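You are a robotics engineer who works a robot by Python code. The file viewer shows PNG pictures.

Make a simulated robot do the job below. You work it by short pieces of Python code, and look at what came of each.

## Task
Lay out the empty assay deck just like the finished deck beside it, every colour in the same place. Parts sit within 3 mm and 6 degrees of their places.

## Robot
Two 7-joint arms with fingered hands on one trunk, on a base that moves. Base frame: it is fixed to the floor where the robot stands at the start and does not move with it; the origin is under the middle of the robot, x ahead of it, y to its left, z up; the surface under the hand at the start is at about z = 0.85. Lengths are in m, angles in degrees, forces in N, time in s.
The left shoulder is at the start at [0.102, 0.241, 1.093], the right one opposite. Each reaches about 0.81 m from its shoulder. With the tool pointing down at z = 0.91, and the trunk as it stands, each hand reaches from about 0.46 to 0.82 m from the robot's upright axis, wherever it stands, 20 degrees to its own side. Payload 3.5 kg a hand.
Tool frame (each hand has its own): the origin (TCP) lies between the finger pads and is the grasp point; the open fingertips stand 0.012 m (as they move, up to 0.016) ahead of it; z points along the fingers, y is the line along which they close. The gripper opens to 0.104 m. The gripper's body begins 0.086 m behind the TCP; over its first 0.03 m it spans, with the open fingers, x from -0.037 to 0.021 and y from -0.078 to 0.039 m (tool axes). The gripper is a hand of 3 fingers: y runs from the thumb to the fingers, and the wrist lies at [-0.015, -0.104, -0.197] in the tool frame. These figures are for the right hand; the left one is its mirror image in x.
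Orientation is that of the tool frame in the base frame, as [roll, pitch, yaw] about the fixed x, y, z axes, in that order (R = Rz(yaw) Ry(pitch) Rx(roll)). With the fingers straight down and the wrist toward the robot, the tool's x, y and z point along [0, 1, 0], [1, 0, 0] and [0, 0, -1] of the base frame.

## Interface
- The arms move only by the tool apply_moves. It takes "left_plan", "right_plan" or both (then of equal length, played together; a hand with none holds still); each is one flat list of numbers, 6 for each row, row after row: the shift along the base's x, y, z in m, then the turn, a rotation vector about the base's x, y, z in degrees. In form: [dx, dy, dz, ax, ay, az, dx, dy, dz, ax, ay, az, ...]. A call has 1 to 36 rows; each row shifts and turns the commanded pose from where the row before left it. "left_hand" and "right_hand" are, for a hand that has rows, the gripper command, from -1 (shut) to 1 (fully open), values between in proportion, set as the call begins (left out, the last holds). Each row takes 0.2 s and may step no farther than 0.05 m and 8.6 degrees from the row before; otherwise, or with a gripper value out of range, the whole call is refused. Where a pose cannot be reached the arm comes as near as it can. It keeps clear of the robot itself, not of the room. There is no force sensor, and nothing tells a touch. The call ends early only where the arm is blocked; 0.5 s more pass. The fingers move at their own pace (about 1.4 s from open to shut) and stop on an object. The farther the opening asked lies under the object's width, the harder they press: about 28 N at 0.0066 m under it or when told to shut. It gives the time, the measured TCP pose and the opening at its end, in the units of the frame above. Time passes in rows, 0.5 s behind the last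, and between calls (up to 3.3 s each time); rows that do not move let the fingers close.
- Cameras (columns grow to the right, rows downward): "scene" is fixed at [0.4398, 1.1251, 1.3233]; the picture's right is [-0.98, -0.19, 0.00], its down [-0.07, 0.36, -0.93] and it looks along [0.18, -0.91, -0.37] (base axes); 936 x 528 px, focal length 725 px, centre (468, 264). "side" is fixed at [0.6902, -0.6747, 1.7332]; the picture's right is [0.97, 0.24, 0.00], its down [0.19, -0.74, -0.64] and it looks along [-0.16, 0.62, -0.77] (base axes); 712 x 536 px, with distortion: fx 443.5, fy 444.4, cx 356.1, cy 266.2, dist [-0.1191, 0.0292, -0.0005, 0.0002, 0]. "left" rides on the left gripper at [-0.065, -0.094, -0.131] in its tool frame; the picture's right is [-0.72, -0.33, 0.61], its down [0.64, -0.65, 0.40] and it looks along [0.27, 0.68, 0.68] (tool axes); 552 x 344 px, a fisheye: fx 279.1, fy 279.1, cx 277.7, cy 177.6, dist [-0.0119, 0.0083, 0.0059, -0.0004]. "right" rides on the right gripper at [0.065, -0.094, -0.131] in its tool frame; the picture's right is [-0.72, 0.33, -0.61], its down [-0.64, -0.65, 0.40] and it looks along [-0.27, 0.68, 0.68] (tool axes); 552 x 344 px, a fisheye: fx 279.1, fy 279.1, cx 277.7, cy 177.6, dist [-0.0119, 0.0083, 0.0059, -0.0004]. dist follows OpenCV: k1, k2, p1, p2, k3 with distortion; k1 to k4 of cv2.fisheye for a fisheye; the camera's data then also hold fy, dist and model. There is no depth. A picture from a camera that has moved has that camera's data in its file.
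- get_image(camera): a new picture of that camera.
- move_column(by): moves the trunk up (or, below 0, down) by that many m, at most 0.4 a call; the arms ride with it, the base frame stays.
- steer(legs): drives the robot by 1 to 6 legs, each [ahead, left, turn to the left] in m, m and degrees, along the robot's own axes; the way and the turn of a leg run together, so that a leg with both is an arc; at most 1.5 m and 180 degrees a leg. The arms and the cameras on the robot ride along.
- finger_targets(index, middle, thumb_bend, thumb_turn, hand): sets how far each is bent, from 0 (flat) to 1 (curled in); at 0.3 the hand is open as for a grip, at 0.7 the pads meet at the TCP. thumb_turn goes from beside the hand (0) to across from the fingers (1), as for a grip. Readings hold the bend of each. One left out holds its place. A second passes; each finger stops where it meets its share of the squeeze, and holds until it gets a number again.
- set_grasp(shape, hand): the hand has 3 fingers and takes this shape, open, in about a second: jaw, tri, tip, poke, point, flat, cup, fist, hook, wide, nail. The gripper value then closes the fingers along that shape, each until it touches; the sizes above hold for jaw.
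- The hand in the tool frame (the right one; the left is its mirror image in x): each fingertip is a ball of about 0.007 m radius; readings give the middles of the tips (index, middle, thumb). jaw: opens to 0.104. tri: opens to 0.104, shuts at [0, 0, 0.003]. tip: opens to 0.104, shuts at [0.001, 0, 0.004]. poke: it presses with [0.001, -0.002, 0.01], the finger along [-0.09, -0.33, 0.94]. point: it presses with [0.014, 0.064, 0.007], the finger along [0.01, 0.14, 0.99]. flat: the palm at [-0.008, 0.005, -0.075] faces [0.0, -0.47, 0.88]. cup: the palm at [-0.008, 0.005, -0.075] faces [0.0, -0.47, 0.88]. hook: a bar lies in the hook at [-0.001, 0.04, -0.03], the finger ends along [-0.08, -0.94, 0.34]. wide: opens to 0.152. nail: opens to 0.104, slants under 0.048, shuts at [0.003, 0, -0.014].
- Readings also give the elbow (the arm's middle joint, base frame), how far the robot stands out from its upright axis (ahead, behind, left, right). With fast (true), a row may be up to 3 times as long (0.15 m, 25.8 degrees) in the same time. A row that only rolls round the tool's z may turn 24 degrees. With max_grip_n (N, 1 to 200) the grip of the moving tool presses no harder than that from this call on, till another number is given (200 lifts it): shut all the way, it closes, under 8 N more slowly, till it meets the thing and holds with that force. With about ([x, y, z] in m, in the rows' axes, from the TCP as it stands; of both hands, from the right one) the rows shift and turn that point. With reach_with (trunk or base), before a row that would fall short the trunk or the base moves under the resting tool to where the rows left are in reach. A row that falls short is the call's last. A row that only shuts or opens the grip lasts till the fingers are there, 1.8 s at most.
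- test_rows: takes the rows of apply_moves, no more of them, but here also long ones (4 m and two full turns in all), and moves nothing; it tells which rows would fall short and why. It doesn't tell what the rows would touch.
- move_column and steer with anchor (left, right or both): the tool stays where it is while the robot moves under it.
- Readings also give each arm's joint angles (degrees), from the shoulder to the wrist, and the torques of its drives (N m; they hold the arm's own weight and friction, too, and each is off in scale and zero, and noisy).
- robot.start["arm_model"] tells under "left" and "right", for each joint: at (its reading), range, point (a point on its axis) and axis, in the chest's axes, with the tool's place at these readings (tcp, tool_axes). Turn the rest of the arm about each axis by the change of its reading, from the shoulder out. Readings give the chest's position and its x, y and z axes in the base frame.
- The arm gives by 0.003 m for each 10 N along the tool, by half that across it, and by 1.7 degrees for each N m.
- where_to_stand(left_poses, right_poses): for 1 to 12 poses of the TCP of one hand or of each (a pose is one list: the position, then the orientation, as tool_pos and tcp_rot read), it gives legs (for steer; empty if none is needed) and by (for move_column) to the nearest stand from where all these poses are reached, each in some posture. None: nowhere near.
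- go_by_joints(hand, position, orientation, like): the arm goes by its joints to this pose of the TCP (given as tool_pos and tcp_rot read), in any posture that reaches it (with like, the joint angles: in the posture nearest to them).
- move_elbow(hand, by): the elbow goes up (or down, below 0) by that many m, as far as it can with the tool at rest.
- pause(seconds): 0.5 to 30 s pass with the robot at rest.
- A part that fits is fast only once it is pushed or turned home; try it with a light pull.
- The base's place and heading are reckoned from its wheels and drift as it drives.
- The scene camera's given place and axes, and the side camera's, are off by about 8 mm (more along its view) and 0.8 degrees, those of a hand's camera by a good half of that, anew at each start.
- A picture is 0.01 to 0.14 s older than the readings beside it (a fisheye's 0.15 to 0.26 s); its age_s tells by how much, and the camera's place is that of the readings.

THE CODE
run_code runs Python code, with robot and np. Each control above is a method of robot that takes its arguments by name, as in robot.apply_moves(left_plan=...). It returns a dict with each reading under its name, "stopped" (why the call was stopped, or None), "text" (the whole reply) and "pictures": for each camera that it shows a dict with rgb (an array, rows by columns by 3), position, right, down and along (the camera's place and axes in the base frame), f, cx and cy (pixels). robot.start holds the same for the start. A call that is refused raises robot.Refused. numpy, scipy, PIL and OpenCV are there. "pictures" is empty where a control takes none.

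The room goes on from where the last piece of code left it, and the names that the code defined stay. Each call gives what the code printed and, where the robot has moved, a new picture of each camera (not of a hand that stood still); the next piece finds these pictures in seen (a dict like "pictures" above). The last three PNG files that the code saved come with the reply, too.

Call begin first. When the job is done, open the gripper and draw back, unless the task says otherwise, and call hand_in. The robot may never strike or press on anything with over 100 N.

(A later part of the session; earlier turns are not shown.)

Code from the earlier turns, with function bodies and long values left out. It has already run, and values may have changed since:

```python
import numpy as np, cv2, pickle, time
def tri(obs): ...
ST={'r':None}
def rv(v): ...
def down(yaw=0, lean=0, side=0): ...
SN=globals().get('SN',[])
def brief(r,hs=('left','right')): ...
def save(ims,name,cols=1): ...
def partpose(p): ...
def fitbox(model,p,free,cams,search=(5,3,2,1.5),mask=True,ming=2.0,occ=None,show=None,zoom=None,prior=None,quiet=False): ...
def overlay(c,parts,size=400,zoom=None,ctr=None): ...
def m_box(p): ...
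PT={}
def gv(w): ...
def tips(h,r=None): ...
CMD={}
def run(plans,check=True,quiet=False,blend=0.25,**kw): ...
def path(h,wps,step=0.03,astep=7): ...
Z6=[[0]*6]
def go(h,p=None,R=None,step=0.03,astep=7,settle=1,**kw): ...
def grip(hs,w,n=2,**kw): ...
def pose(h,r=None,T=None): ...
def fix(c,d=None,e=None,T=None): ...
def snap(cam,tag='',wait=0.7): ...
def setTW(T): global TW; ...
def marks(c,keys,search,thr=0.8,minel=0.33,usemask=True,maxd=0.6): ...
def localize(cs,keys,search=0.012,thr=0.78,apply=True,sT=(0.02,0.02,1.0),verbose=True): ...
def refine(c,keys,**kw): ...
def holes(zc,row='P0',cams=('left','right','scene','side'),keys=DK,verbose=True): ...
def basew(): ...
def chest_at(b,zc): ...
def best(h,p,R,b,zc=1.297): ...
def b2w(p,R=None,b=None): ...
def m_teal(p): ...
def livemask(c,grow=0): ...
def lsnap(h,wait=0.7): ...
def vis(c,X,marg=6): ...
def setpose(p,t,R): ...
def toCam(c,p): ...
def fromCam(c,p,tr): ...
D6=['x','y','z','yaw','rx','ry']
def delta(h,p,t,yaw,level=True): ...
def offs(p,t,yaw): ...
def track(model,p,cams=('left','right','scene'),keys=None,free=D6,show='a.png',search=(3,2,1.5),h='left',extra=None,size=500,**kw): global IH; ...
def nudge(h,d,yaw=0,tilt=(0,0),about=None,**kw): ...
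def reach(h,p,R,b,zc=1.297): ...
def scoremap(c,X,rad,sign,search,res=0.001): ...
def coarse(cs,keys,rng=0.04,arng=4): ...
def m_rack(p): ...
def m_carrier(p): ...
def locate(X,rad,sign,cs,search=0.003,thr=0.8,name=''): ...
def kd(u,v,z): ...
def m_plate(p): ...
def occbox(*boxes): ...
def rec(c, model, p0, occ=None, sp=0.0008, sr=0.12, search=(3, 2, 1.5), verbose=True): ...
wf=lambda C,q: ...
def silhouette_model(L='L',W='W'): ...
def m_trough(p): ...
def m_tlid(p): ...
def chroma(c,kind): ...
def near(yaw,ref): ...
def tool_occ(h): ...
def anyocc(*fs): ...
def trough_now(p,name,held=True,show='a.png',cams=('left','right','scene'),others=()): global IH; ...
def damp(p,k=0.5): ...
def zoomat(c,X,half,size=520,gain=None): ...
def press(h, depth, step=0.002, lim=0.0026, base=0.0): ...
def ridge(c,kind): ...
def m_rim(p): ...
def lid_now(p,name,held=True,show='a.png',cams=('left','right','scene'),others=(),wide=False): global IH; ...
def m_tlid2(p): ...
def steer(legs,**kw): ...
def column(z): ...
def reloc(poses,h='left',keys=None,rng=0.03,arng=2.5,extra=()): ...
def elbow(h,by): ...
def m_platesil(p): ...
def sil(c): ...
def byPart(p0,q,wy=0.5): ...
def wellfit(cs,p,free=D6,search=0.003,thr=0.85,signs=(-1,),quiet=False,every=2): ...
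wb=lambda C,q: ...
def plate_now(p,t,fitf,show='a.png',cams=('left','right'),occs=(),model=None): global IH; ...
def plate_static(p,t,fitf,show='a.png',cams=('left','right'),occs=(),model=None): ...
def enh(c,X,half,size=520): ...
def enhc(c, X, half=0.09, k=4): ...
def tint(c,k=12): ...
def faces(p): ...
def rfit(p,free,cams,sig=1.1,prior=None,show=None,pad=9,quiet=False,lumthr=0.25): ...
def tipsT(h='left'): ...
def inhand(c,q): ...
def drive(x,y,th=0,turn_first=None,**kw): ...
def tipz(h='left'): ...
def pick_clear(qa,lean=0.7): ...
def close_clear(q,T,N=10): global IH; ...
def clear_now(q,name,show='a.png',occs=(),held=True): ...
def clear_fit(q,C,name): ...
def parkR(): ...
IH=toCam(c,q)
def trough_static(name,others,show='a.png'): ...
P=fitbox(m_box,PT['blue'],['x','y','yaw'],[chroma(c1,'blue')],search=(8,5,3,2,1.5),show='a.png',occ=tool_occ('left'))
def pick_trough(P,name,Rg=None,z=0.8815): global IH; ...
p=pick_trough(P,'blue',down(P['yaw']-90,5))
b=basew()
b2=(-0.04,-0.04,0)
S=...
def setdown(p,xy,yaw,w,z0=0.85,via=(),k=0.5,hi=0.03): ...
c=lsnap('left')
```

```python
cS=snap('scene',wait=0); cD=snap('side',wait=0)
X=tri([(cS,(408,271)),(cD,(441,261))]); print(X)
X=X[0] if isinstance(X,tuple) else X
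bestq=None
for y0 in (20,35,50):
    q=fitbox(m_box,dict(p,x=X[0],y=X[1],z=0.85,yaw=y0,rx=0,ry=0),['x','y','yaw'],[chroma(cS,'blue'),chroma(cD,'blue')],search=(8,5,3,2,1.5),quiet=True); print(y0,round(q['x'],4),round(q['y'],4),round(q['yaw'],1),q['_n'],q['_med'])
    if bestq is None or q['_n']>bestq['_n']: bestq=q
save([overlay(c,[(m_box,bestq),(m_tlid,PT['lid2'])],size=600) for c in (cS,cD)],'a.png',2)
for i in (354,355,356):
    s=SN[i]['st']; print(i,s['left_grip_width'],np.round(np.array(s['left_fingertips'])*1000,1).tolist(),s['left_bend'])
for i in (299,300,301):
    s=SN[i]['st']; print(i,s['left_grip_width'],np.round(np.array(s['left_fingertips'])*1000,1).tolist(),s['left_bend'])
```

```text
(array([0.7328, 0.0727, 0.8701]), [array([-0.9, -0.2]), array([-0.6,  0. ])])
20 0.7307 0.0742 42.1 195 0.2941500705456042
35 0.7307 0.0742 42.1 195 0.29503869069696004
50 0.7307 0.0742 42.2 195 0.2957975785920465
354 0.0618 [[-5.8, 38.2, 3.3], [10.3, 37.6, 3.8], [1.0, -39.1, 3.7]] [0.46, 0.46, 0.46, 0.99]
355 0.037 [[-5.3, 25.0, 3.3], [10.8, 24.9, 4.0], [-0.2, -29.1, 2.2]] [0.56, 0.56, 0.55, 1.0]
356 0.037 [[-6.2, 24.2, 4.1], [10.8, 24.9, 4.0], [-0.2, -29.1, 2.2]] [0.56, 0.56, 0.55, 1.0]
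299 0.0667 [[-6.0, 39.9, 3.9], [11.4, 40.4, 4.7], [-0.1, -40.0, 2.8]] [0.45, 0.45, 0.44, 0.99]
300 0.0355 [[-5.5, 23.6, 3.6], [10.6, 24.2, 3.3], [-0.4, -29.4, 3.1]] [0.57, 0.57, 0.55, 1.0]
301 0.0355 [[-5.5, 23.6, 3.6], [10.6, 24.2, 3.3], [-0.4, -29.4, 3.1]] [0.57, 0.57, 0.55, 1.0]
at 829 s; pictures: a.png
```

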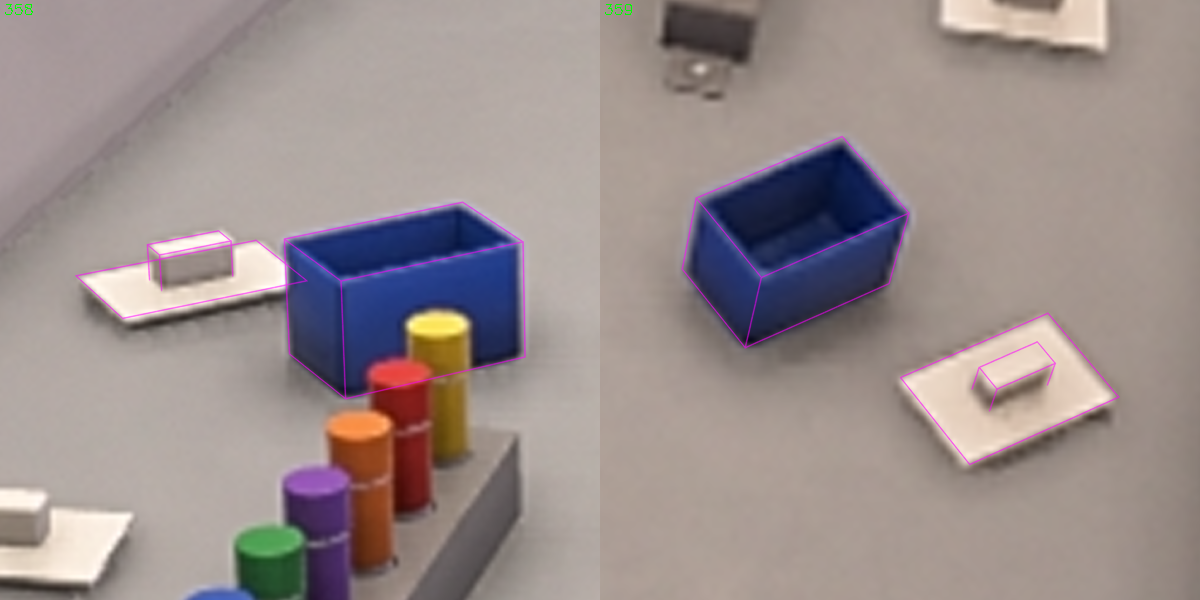

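```python
def pick_trough(P,name,Rg=None,z=0.8765,N=20):
    global IH
    Rg=down(P['yaw']-90) if Rg is None else Rg
    pg=np.array([P['x'],P['y'],z])-0.0015*Rg[:,0]; h=0.911-z
    go('left',pg+[0,0,h],Rg,step=0.015)
    c=lsnap('left'); q=fitbox(m_box,P,['x','y','yaw'],[chroma(c,name)],search=(5,3,2,1.5),occ=tool_occ('left'),quiet=True)
    t,R=partpose(q); T=(tips('left')-t)@R; print('tips in part frame',np.round(T*1000,1).tolist())
    mid=((T[0]+T[1])/2+T[2])/2; d=-R@np.array([mid[0]-0.0003,mid[1],0])*0.8
    if np.linalg.norm(d)>0.005: print('too far off',d); return None
    nudge('left',[d[0],d[1],-h],step=0.01)
    grip('left',None,n=5,max_grip_n=N)
    c=lsnap('left'); IH=toCam(c,q)
    nudge('left',[0,0,0.015],step=0.005)
    c=lsnap('left'); qe=fromCam(c,q,IH); q=fitbox(m_box,qe,D6,[chroma(c,name)],search=(5,3,2,1.5),occ=tool_occ('left'),show='a.png',prior=dict(x=0.002,y=0.002,z=0.001,yaw=2,rx=1,ry=1)); print({k:round(qe[k],4) for k in D6})
    print(np.round(np.array(ST['r']['left_fingertips'])*1000,1).tolist(),ST['r']['left_bend'])
    IH=toCam(c,q); return q
P=bestq
go('left',[0.58,0.02,0.96],down(-55),left_hand=gv(0.066)); go('left',[P['x'],P['y'],0.945],down(P['yaw']-90))
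p=pick_trough(P,'blue')
cS=snap('scene',wait=0); cD=snap('side',wait=0); save([zoomat(c,partpose(p)[0]+[0,0,0.03],0.06,size=600) for c in (cS,cD)],'b.png',2)
```

```text
l p [0.5753, -0.0447, 0.9603] [179.9, -0.1, 29.5] w 0.0666 err [ 1.7 -0.6  0.3] [-0.02 -0.14  0.11] q [49, 100, -66, 119, 52, -41, 58]
l p [0.7279, -0.0038, 0.9457] [-179.7, 0.3, 36.3] w 0.0666 err [-1.1  0.9  0.7] [ 0.02  0.42 -0.19] q [45, 98, -66, 87, 85, -28, 20]
l p [0.7264, -0.0066, 0.9119] [-179.9, 0.1, 36.4] w 0.0666 err [-1.2 -1.1  0.9] [ 0.01  0.14 -0.09] q [42, 95, -68, 84, 82, -24, 23]
tips in part frame [[-7.4, -36.9, 56.5], [9.7, -37.3, 56.9], [-1.9, 43.5, 57.8]]
l p [0.7279, -0.0057, 0.8777] [-179.9, 0.1, 36.4] w 0.0666 err [-1.7  1.8  1. ] [ 0.01  0.11 -0.06] q [40, 90, -70, 80, 80, -20, 24]
l p [0.7281, -0.0059, 0.8775] [-179.9, 0.1, 36.4] w 0.0346 err [-1.4  1.6  0.8] [ 0.01  0.11 -0.06] q [40, 90, -70, 80, 80, -20, 24]
l p [0.7291, -0.0062, 0.8916] [-179.9, 0.1, 36.4] w 0.0345 err [-0.4  1.4 -0.1] [ 0.01  0.11 -0.06] q [41, 92, -69, 82, 81, -22, 23]
{'x': 0.7312, 'y': 0.0746, 'z': 0.8634, 'yaw': 42.79, 'L': 0.0662, 'W': 0.0426, 'H': 0.0412, 't': 0.0016, '_n': 40, '_med': 0.1985, 'rx': 0.13, 'ry': 1.78}
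{'x': 0.7316, 'y': 0.0742, 'z': 0.8643, 'yaw': 42.2514, 'rx': 0.0473, 'ry': 0.0147}
[[-6.0, 23.4, 4.1], [11.5, 23.9, 3.4], [0.5, -28.7, 2.9]] [0.57, 0.57, 0.55, 1.0]
at 841 s; pictures: scene, left, side, a.png, b.png
```

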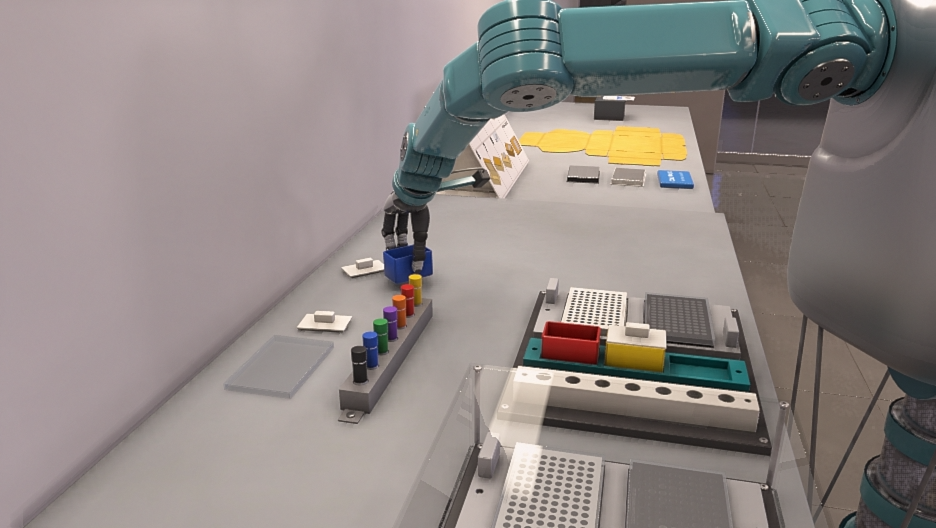

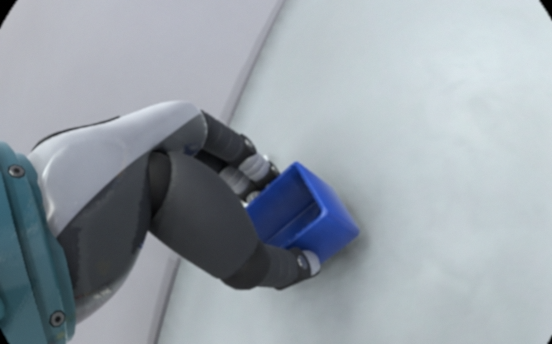

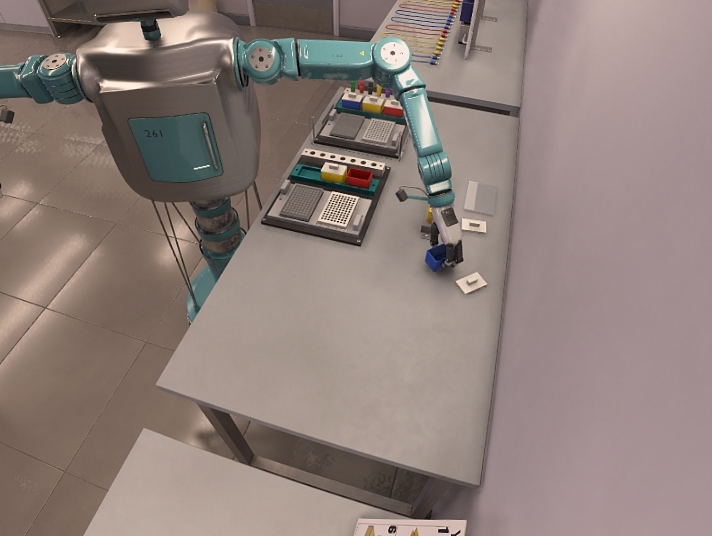

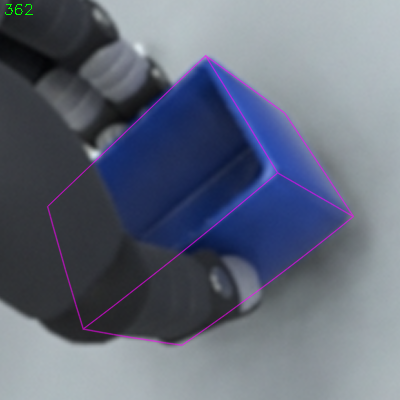

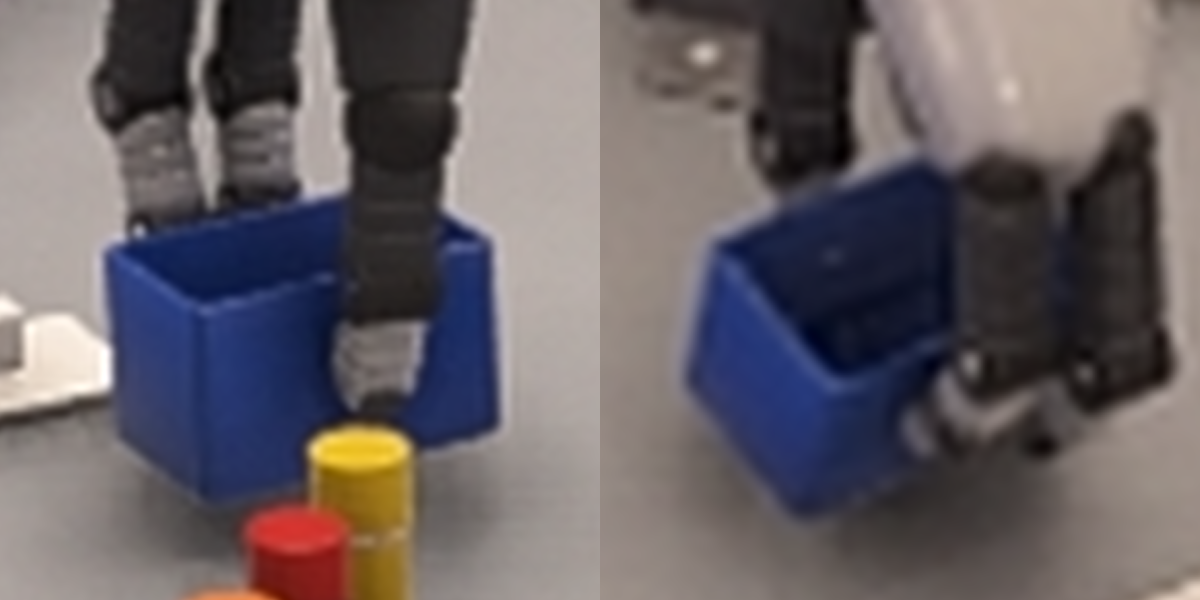

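```python
def carry(wps,step=0.01,astep=2.5,tol=0.004):
    w0=ST['r']['left_grip_width']
    for p_,R_ in wps:
        go('left',p_,R_,step=step,astep=astep)
        if abs(ST['r']['left_grip_width']-w0)>tol: raise RuntimeError('grip changed')
def setdown(p,xy,yaw,w,z0=0.85,via=(),k=0.5,hi=0.014):
    pc,Rc=delta('left',damp(p,k),np.array([xy[0],xy[1],z0+hi]),yaw)
    carry(list(via)+[(pc,Rc)])
    nudge('left',[0,0,-(hi-0.004)],step=0.005)
    d,e=press('left',0.0075,step=0.0015,lim=0.0017); brief(ST['r'],('left',))
    if d<0.003: print('stopped early'); return False
    grip('left',w,n=4); nudge('left',[0,0,0.05],step=0.012); return True
z=CMD['left'][0][2]
setdown(p,(0.44,-0.03),20,0.064,via=[([0.66,0.02,z],down(-52)),([0.55,-0.02,z],down(-60))])
c=lsnap('left')
PT['blue']=fitbox(m_box,dict(p,x=0.44,y=-0.03,z=0.85,yaw=20,rx=0,ry=0),['x','y','yaw'],[chroma(c,'blue')],search=(6,4,2,1.5),show='a.png',occ=tool_occ('left'))
```

```text
l p [0.6532, -0.0505, 0.8927] [-179.8, 0.2, 32.5] w 0.0345 err [-0.2  1.3  1. ] [0.03 0.28 0.11] q [42, 90, -66, 96, 56, -29, 48]
l p [0.5403, -0.08, 0.8917] [179.9, -0.2, 24.6] w 0.0345 err [ 0.4  0.9 -0. ] [ 0.01 -0.22  0.21] q [41, 87, -65, 114, 38, -41, 64]
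l p [0.4276, -0.0818, 0.8919] [179.6, -0.9, 13.6] w 0.0347 err [-0.2  1.2 -0.4] [-0.34 -0.15 -0.08] q [39, 80, -64, 129, 27, -53, 67]
l p [0.4283, -0.0821, 0.8814] [179.6, -0.9, 13.6] w 0.0346 err [ 0.6  0.7 -0.8] [-0.25 -0.12 -0.06] q [38, 79, -65, 127, 26, -52, 68]
  pressed 7.5 of 7.5 mm, lag [np.float64(0.3), np.float64(-0.3), np.float64(0.3), np.float64(1.1), np.float64(2.3)]
t=852 | l p=[0.4271, -0.0821, 0.877] e=[179.6, -0.9, 13.8] w=0.0344 q=[38, 78, -65, 127, 25, -52, 68]
l p [0.427, -0.0828, 0.8735] [179.6, -0.9, 13.8] w 0.0639 err [-0.6 -0.2 -1.2] [-0.25 -0.12  0.14] q [38, 78, -65, 126, 24, -52, 68]
l p [0.4286, -0.0814, 0.9262] [179.6, -0.9, 13.8] w 0.0639 err [0.8 1.4 1.5] [-0.25 -0.12  0.14] q [42, 83, -61, 132, 34, -56, 65]
{'x': 0.4384, 'y': -0.029, 'z': 0.85, 'yaw': 20.68, 'L': 0.0662, 'W': 0.0426, 'H': 0.0412, 't': 0.0016, '_n': 71, '_med': 0.3504, 'rx': 0, 'ry': 0}
at 857 s; pictures: scene, left, side, a.png
```

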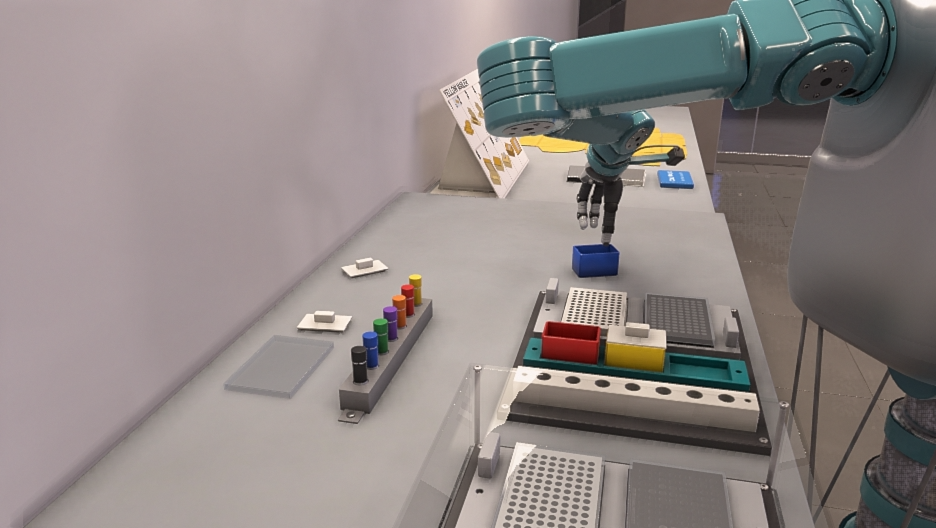

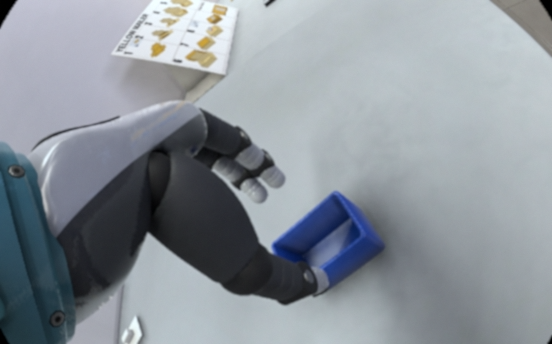

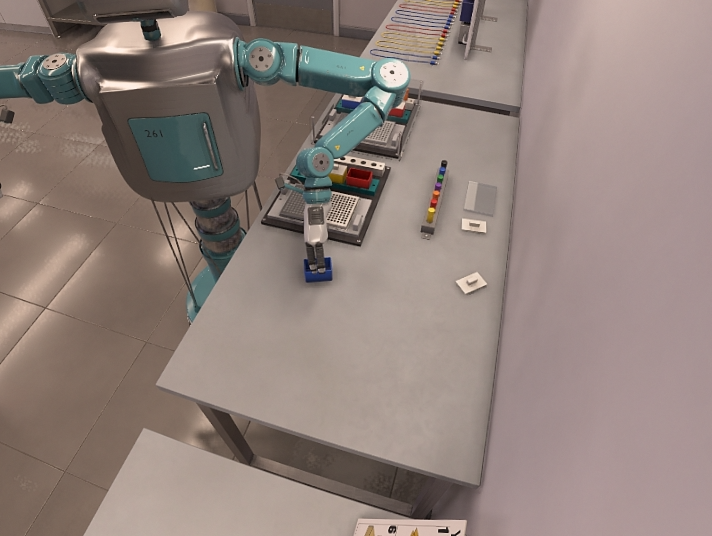

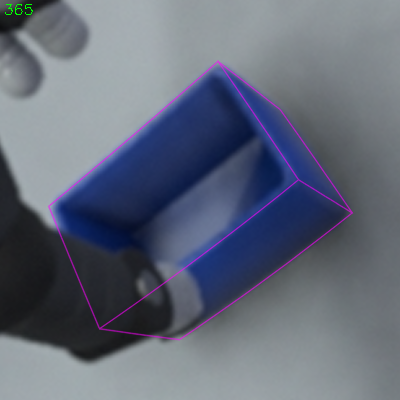

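```python
P=PT['lid2']
go('left',[0.55,0.0,0.97],down(-60),left_hand=gv(0.03)); go('left',[0.76,0.08,0.94],down(-50))
c1=lsnap('left')
q=fitbox(m_tlid,P,['x','y','yaw'],[c1],search=(6,4,2,1.5),occ=tool_occ('left'))
Rg=down(q['yaw']-90,0.5)
go('left',[q['x'],q['y'],0.905],Rg)
c2=lsnap('left')
q=fitbox(m_tlid,q,['x','y','yaw'],[c1,c2],search=(3,2,1.5),occ=tool_occ('left'),show='a.png')
q=fitbox(m_tlid,q,['x','y','yaw'],[c2],search=(3,2,1.5),occ=tool_occ('left'))
```

```text
l p [0.5406, -0.06, 0.9687] [179.9, 0.0, 24.2] w 0.0292 err [-1.3  0.8 -1.3] [-0.09 -0.05 -0.19] q [43, 98, -58, 123, 52, -44, 57]
l p [0.7576, -0.0002, 0.9386] [-179.9, 0.0, 34.4] w 0.0292 err [-1.2  1.5 -1.4] [0.08 0.06 0.01] q [42, 95, -62, 77, 98, -29, 3]
{'L': 0.0677, 'W': 0.0439, 'H': 0.0062, 'kl': 0.0264, 'kw': 0.0111, 'kh': 0.0132, 'x': 0.8161, 'y': 0.0369, 'z': 0.85, 'yaw': 40.48, '_n': 66, '_med': 0.1334}
l p [0.81, -0.0483, 0.9062] [179.3, 0.0, 35.0] w 0.0292 err [-0.5  1.9  1.2] [-0.15 -0.13  0.14] q [50, 73, -55, 45, 99, -39, -18]
{'L': 0.0677, 'W': 0.0439, 'H': 0.0062, 'kl': 0.0264, 'kw': 0.0111, 'kh': 0.0132, 'x': 0.8168, 'y': 0.0364, 'z': 0.85, 'yaw': 40.01, '_n': 142, '_med': 0.2378}
{'L': 0.0677, 'W': 0.0439, 'H': 0.0062, 'kl': 0.0264, 'kw': 0.0111, 'kh': 0.0132, 'x': 0.817, 'y': 0.0364, 'z': 0.85, 'yaw': 40.05, '_n': 77, '_med': 0.1005}
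at 863 s; pictures: scene, left, side, a.png
```

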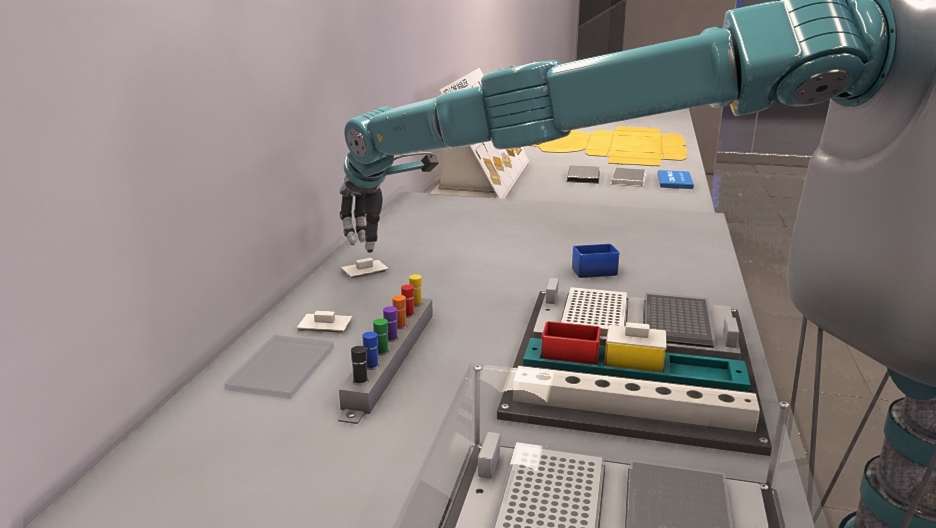

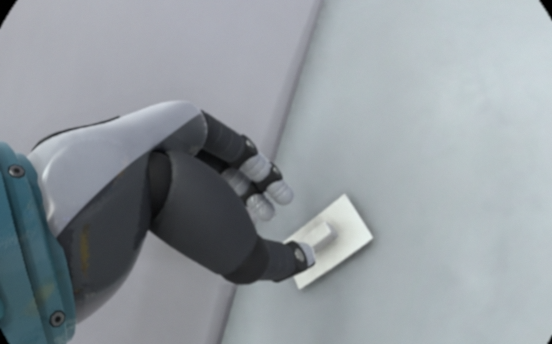

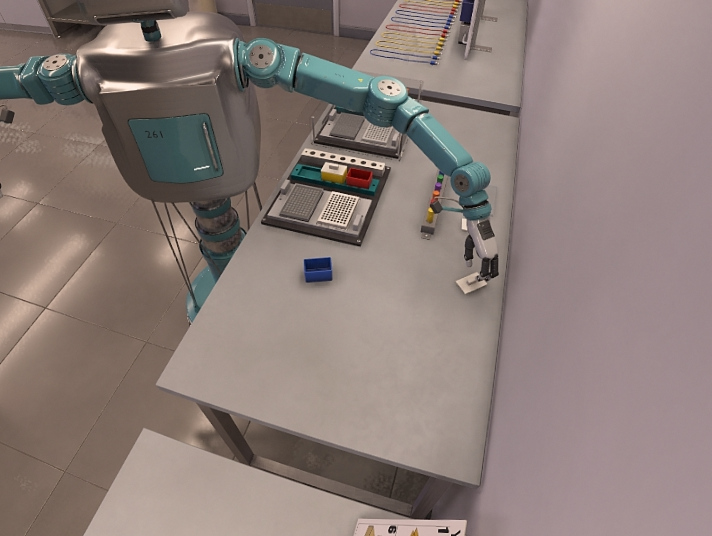

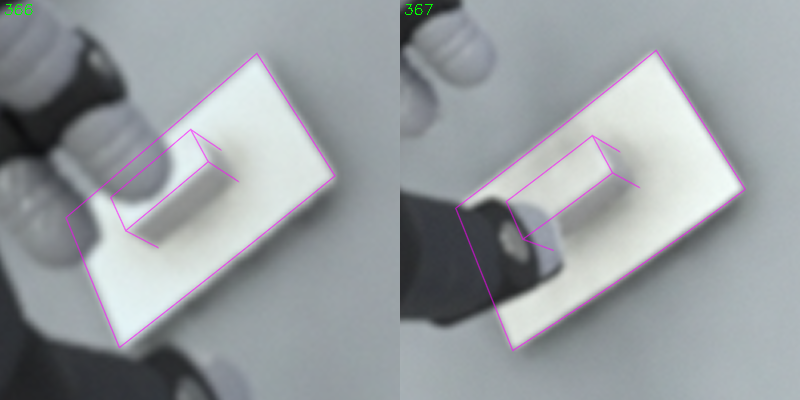

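```python
def pick_lid(P,Rg=None,z=0.869,N=12,dx=0.002):
    global IH
    Rg=down(P['yaw']-90,0.5) if Rg is None else Rg
    pg=np.array([P['x'],P['y'],z])-dx*Rg[:,0]; h=0.887-z
    go('left',pg+[0,0,h],Rg,step=0.012)
    c=lsnap('left'); q=fitbox(m_tlid,P,['x','y','yaw'],[c],search=(4,2,1.5),occ=tool_occ('left'),quiet=True)
    t,R=partpose(q); T=(tips('left')-t)@R; print('tips in part frame',np.round(T*1000,1).tolist(),'dyaw %.1f'%(q['yaw']-P['yaw']))
    m=(T[0]+T[1])/2; mid=np.array([m[0]-np.sign((R.T@Rg[:,0])[0])*0.0006,(m[1]+T[2][1])/2,0]); d=-R@mid*0.8
    if np.linalg.norm(d)>0.005: print('too far off',d); return None
    nudge('left',[d[0],d[1],-h],step=0.007); print(tipz())
    grip('left',None,n=4,max_grip_n=N); print(tipz())
    c=lsnap('left'); q=fitbox(m_tlid,q,['x','y','yaw'],[c],search=(6,4,2),occ=tool_occ('left')); IH=toCam(c,q)
    nudge('left',[0,0,0.012],step=0.004)
    c=lsnap('left'); qe=fromCam(c,q,IH); q=fitbox(m_tlid,qe,['x','y','yaw'],[c],search=(5,3,2,1.5),occ=tool_occ('left'),show='a.png'); print({k:round(qe[k],4) for k in D6})
    IH=toCam(c,q); return q
p=pick_lid(q)
cS=snap('scene',wait=0); cD=snap('side',wait=0); save([overlay(c,[(m_tlid,p)],size=500) for c in (cS,cD)],'b.png',2)
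```

```text
l p [0.8081, -0.0519, 0.887] [179.4, -0.2, 34.5] w 0.0292 err [-1.4 -0.1  0. ] [ 0.05 -0.22  0.07] q [50, 70, -54, 41, 100, -38, -21]
tips in part frame [[-9.3, -20.8, 33.8], [8.1, -21.5, 34.0], [-3.3, 24.7, 33.5]] dyaw -0.0
l p [0.8114, -0.0528, 0.8686] [179.4, -0.1, 34.5] w 0.0292 err [ 0.7 -0.2 -0.4] [-0.03 -0.09  0.05] q [49, 67, -53, 35, 102, -37, -27]
[15.3 15.5 15. ]
l p [0.8113, -0.053, 0.8688] [179.4, -0.2, 34.4] w 0.007 err [ 0.6 -0.4 -0.2] [ 0.04 -0.16 -0.05] q [49, 67, -53, 35, 102, -37, -26]
[14.7 15.  15.9]
{'L': 0.0677, 'W': 0.0439, 'H': 0.0062, 'kl': 0.0264, 'kw': 0.0111, 'kh': 0.0132, 'x': 0.8163, 'y': 0.0371, 'z': 0.85, 'yaw': 44.16, '_n': 53, '_med': 0.1888}
l p [0.81, -0.0519, 0.8837] [179.5, -0.2, 34.5] w 0.0067 err [-0.8  0.6  2.7] [ 0.12 -0.1   0.05] q [50, 69, -53, 38, 100, -38, -23]
{'L': 0.0677, 'W': 0.0439, 'H': 0.0062, 'kl': 0.0264, 'kw': 0.0111, 'kh': 0.0132, 'x': 0.8161, 'y': 0.0373, 'z': 0.8628, 'yaw': 44.26, '_n': 53, '_med': 0.1751, 'rx': 0.11, 'ry': -0.03}
{'x': 0.8163, 'y': 0.0372, 'z': 0.8628, 'yaw': 44.1406, 'rx': 0.1132, 'ry': -0.0294}
at 871 s; pictures: scene, left, side, a.png, b.png
```

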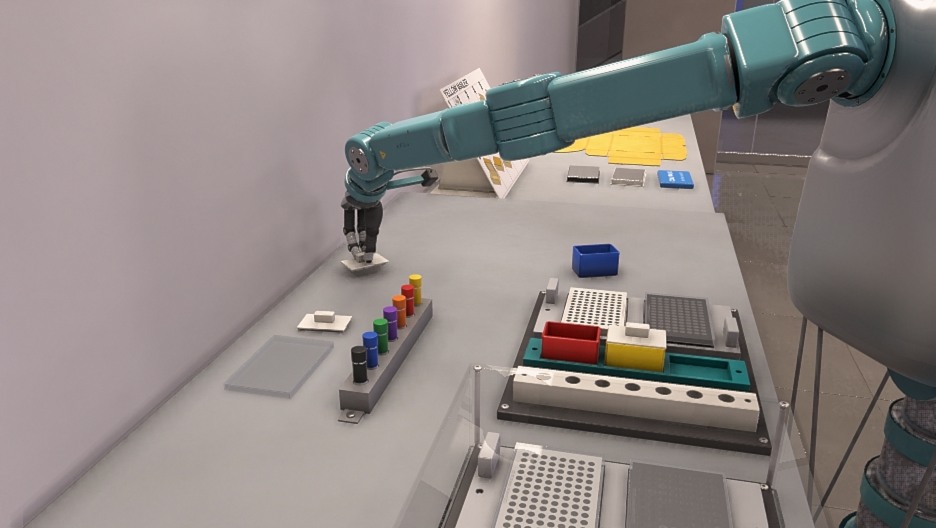

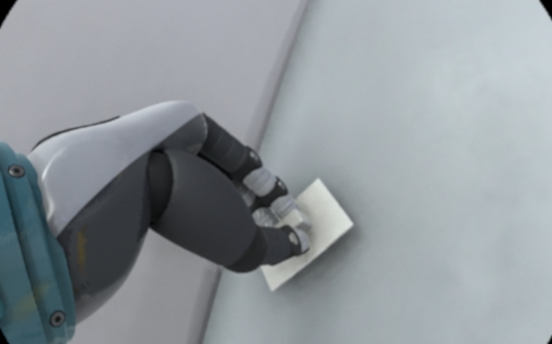

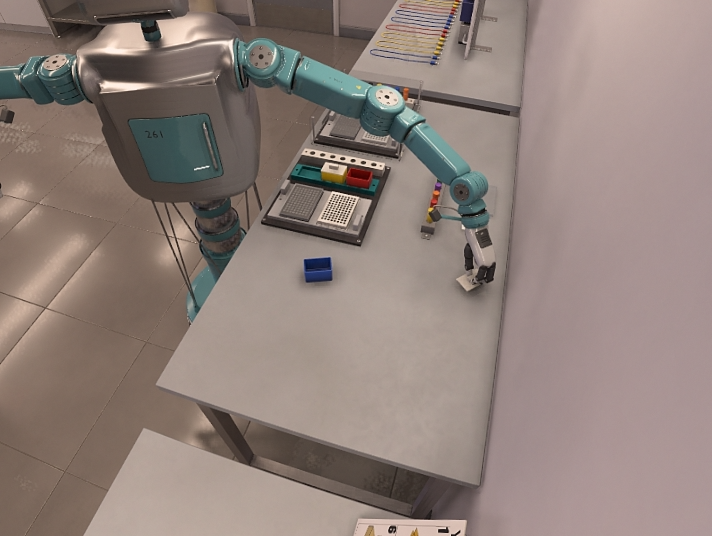

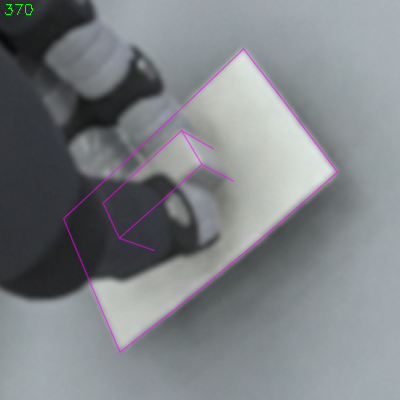

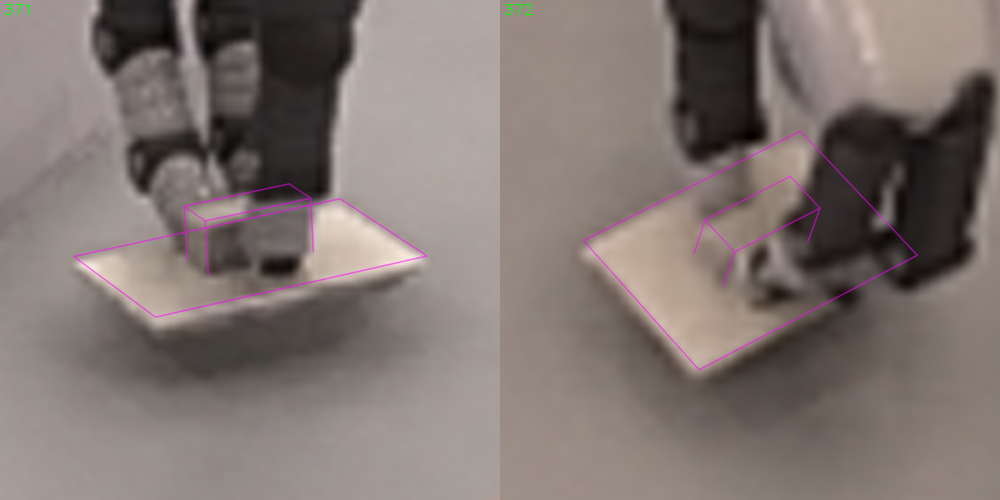

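```python
z=CMD['left'][0][2]
setdown(p,(0.37,-0.13),25,0.03,via=[([0.68,-0.06,z],down(-55,0.5)),([0.53,-0.14,z],down(-63,0.5))],hi=0.012)
c=lsnap('left')
PT['lid2']=fitbox(m_tlid,dict(p,x=0.37,y=-0.13,z=0.85,yaw=25,rx=0,ry=0),['x','y','yaw'],[c],search=(6,4,2,1.5),show='a.png',occ=tool_occ('left'))
```

```text
l p [0.6637, -0.1345, 0.8826] [179.5, -0.1, 29.3] w 0.0065 err [-1.5 -1.3  1.6] [ 0.06 -0.08 -0.09] q [51, 74, -64, 79, 63, -36, 31]
l p [0.5083, -0.1988, 0.8814] [179.5, -0.1, 21.7] w 0.0065 err [ 0.1 -0.5  0.4] [ 0.05 -0.09  0.31] q [54, 64, -66, 96, 42, -51, 51]
l p [0.3502, -0.1756, 0.8804] [179.3, -0.2, 15.3] w 0.0065 err [ 0.8 -0.1  0.2] [-0.05 -0.19  0.11] q [50, 55, -68, 117, 25, -69, 67]
l p [0.3491, -0.1738, 0.8723] [179.3, -0.2, 15.3] w 0.0065 err [-0.7  1.6  0.1] [-0.04 -0.14  0.08] q [49, 54, -69, 116, 24, -68, 68]
  pressed 4.5 of 7.5 mm, lag [np.float64(0.3), np.float64(1.3), np.float64(2.7)]
t=885 | l p=[0.3505, -0.1755, 0.8704] e=[179.1, -0.1, 15.3] w=0.0065 q=[49, 54, -69, 116, 24, -68, 68]
l p [0.3491, -0.1746, 0.8687] [179.2, -0.2, 15.4] w 0.0288 err [-0.6  0.8  1. ] [-0.13 -0.18  0.18] q [49, 54, -69, 116, 24, -68, 68]
l p [0.3504, -0.1747, 0.9173] [179.2, -0.2, 15.4] w 0.0308 err [ 0.7  0.8 -0.4] [-0.13 -0.18  0.18] q [53, 56, -66, 122, 30, -74, 66]
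{'L': 0.0677, 'W': 0.0439, 'H': 0.0062, 'kl': 0.0264, 'kw': 0.0111, 'kh': 0.0132, 'x': 0.3728, 'y': -0.1309, 'z': 0.85, 'yaw': 22.59, '_n': 70, '_med': 0.0795, 'rx': 0, 'ry': 0}
at 889 s; pictures: scene, left, side, a.png
```

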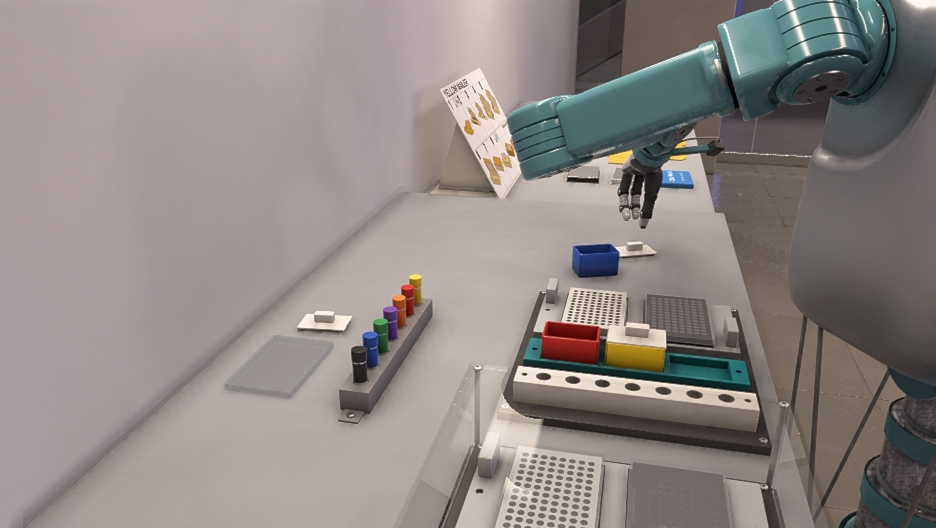

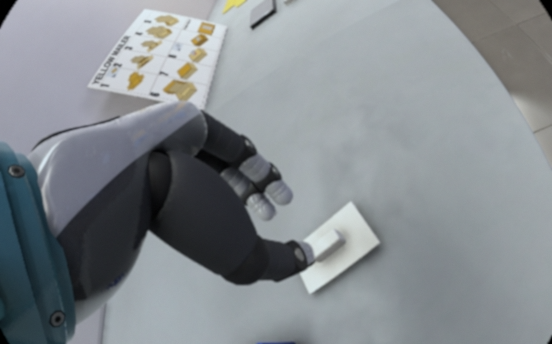

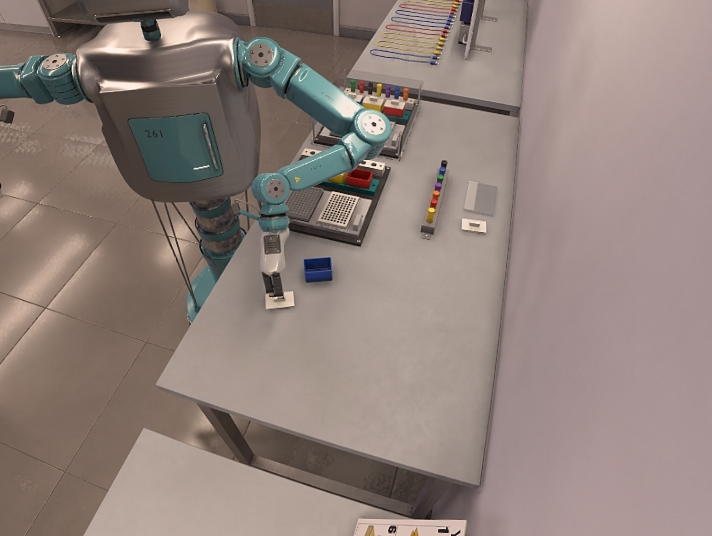

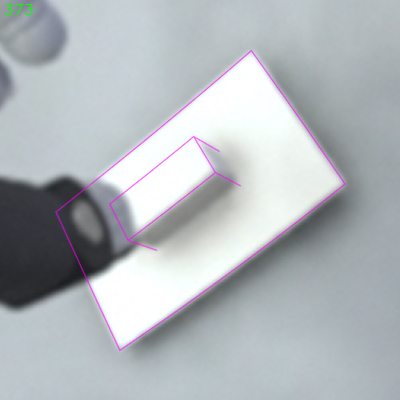

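```python
b=basew()
for yw,sd in [(-86,10),(-76,8),(-70,8),(-70,5),(-65,5),(-76,12)]:
    print(yw,sd,[(zc,reach('left',[0.8076,0.2413,0.869],down(yw,0.5,sd),b,zc)) for zc in (1.245,1.22)],best('left',[0.8076,0.2413,0.869],down(yw,0.5,sd),b,1.245)[:1])
go('left',[0.55,-0.02,0.98],down(-60),left_hand=gv(0.034)); go('left',[0.72,0.15,0.98],down(-60,0.5,4)); go('left',[0.79,0.27,0.955],down(-70,0.5,8))
c1=lsnap('left'); print(ST['r']['left_elbow'])
q=fitbox(m_tlid,PT['lid3'],['x','y','yaw'],[c1],search=(6,4,2,1.5),occ=tool_occ('left'),show='a.png')
```

```text
-86 10 [(1.245, 0.586), (1.22, 0.577)] [(9, [21, 72, -20, 11, 132, -67, -107])]
-76 8 [(1.245, 0.575), (1.22, 0.566)] [(29, [-1, 65, 34, 31, 92, -65, -85])]
-70 8 [(1.245, 0.564), (1.22, 0.555)] [(39, [-9, 62, 39, 41, 90, -60, -74])]
-70 5 [(1.245, 0.574), (1.22, 0.565)] [(30, [-2, 65, 34, 32, 92, -63, -77])]
-65 5 [(1.245, 0.565), (1.22, 0.557)] [(38, [-9, 63, 38, 40, 90, -60, -68])]
-76 12 [(1.245, 0.562), (1.22, 0.553)] [(40, [-10, 61, 41, 42, 89, -61, -81])]
l p [0.5394, -0.0807, 0.9798] [-179.7, 0.2, 24.4] w 0.0348 err [-0.5  0.1 -0.2] [0.16 0.32 0.01] q [50, 93, -60, 120, 55, -49, 53]
l p [0.727, 0.0723, 0.9794] [179.5, -3.7, 24.1] w 0.0348 err [ 1.3  0.7 -0.6] [-0.15  0.26 -0.32] q [55, 112, -79, 93, 112, -25, -18]
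l p [0.8077, 0.1833, 0.955] [179.8, -8.1, 14.4] w 0.0348 err [ 0.7 -0.9 -0. ] [ 0.32  0.01 -0.01] q [85, 109, -106, 62, 141, -43, -73]
[0.5195, 0.3719, 1.2466]
{'L': 0.0677, 'W': 0.0439, 'H': 0.0062, 'kl': 0.0264, 'kw': 0.0111, 'kh': 0.0132, 'x': 0.8092, 'y': 0.2417, 'z': 0.85, 'yaw': 3.67, '_n': 94, '_med': 0.0661}
at 896 s; pictures: scene, left, side, a.png
```

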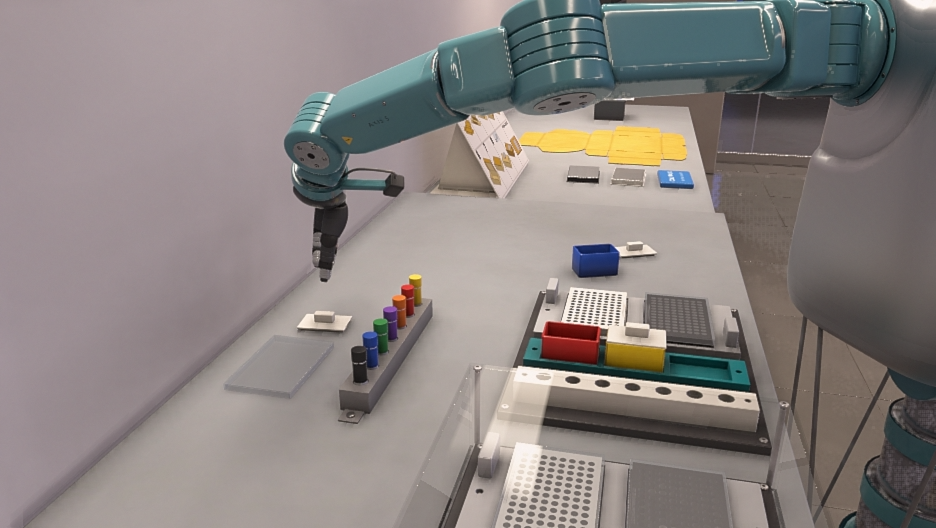

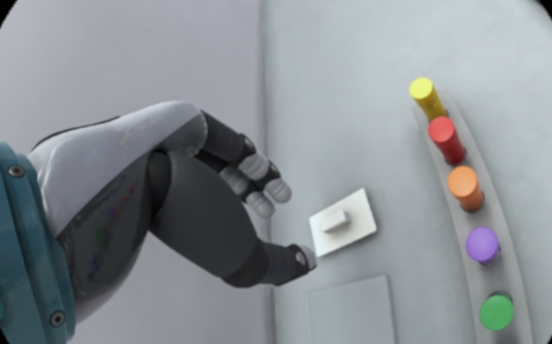

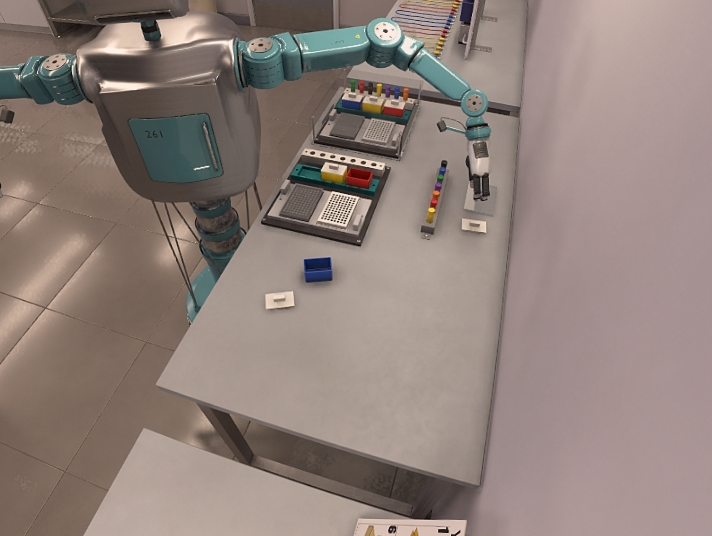

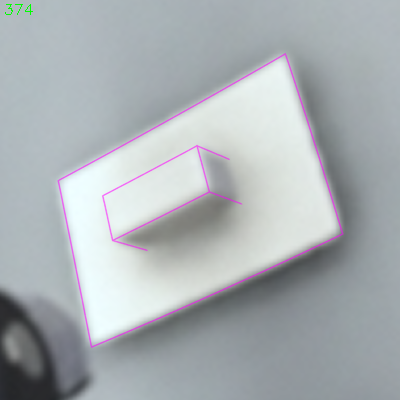

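```python
def handyaw(h='left'):
    R=CMD[h][1]; return np.degrees(np.arctan2(R[1,1],R[0,1]))
def pick_lid(P,Rg=None,z=0.869,N=12,dx=0.002):
    global IH
    Rg=down(P['yaw']-90,0.5) if Rg is None else Rg
    pg=np.array([P['x'],P['y'],z])-dx*Rg[:,0]; h=0.887-z
    go('left',pg+[0,0,h],Rg,step=0.012)
    c=lsnap('left'); q=fitbox(m_tlid,P,['x','y','yaw'],[c],search=(4,2,1.5),occ=tool_occ('left'),quiet=True)
    t=partpose(q)[0]; R=rv([0,0,handyaw()+90]); T=(tips('left')-t)@R; print('tips round the knob',np.round(T*1000,1).tolist(),'dyaw %.1f'%(q['yaw']-P['yaw']))
    m=(T[0]+T[1])/2; mid=np.array([m[0]-0.0006,(m[1]+T[2][1])/2,0]); d=-R@mid*0.8
    if np.linalg.norm(d)>0.005: print('too far off',d); return None
    nudge('left',[d[0],d[1],-h],step=0.007); print(tipz())
    grip('left',None,n=4,max_grip_n=N); print(tipz())
    c=lsnap('left'); q=fitbox(m_tlid,dict(q,yaw=handyaw()+92),['x','y','yaw'],[c],search=(8,5,3,2),occ=tool_occ('left')); IH=toCam(c,q)
    nudge('left',[0,0,0.012],step=0.004)
    c=lsnap('left'); qe=fromCam(c,q,IH); q=fitbox(m_tlid,qe,['x','y','yaw'],[c],search=(5,3,2,1.5),occ=tool_occ('left'),show='a.png'); print({k:round(qe[k],4) for k in D6})
    IH=toCam(c,q); return q
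go('left',[q['x']-0.002,q['y'],0.92],down(-72,0.5,7))
p=pick_lid(q,down(-72,0.5,7),z=0.8695)
cS=snap('scene',wait=0); cD=snap('side',wait=0); save([overlay(c,[(m_tlid,p)],size=500) for c in (cS,cD)],'b.png',2)
```

```text
l p [0.8212, 0.1531, 0.921] [179.3, -6.8, 12.7] w 0.0349 err [-0.1 -1.4  1. ] [-0.25  0.13  0.23] q [94, 98, -124, 48, 156, -45, -84]
l p [0.8224, 0.1549, 0.8865] [179.2, -7.3, 12.2] w 0.0349 err [ 0.8  1.2 -0.3] [-0.19 -0.38 -0.28] q [161, 113, -146, 42, 104, -58, -74]
tips round the knob [[-5.2, -23.4, 32.6], [11.1, -22.3, 34.3], [0.9, 26.1, 33.5]] dyaw 0.1
l p [0.8205, 0.1512, 0.8691] [179.2, -7.3, 12.2] w 0.0349 err [ 0.5 -1.2 -0.1] [-0.14 -0.28 -0.21] q [168, 115, -148, 40, 100, -58, -76]
[15.3 17.  16.1]
l p [0.8205, 0.1513, 0.869] [179.3, -7.3, 12.2] w 0.0195 err [ 0.5 -1.1 -0.2] [-0.05 -0.25 -0.2 ] q [168, 115, -148, 40, 100, -58, -76]
[16.3 17.4 18.2]
{'L': 0.0677, 'W': 0.0439, 'H': 0.0062, 'kl': 0.0264, 'kw': 0.0111, 'kh': 0.0132, 'x': 0.8058, 'y': 0.2432, 'z': 0.85, 'yaw': 28.09, '_n': 33, '_med': 0.7794}
l p [0.8209, 0.1536, 0.8818] [179.4, -7.3, 12.2] w 0.0106 err [0.6 1.3 0.6] [ 0.05 -0.22 -0.19] q [165, 114, -145, 42, 100, -59, -74]
{'L': 0.0677, 'W': 0.0439, 'H': 0.0062, 'kl': 0.0264, 'kw': 0.0111, 'kh': 0.0132, 'x': 0.807, 'y': 0.2472, 'z': 0.8609, 'yaw': 32.91, '_n': 31, '_med': 0.3468, 'rx': -0.03, 'ry': -0.01}
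{'x': 0.8079, 'y': 0.2462, 'z': 0.8609, 'yaw': 28.1433, 'rx': -0.027, 'ry': -0.0126}
at 906 s; pictures: scene, left, side, a.png, b.png
```

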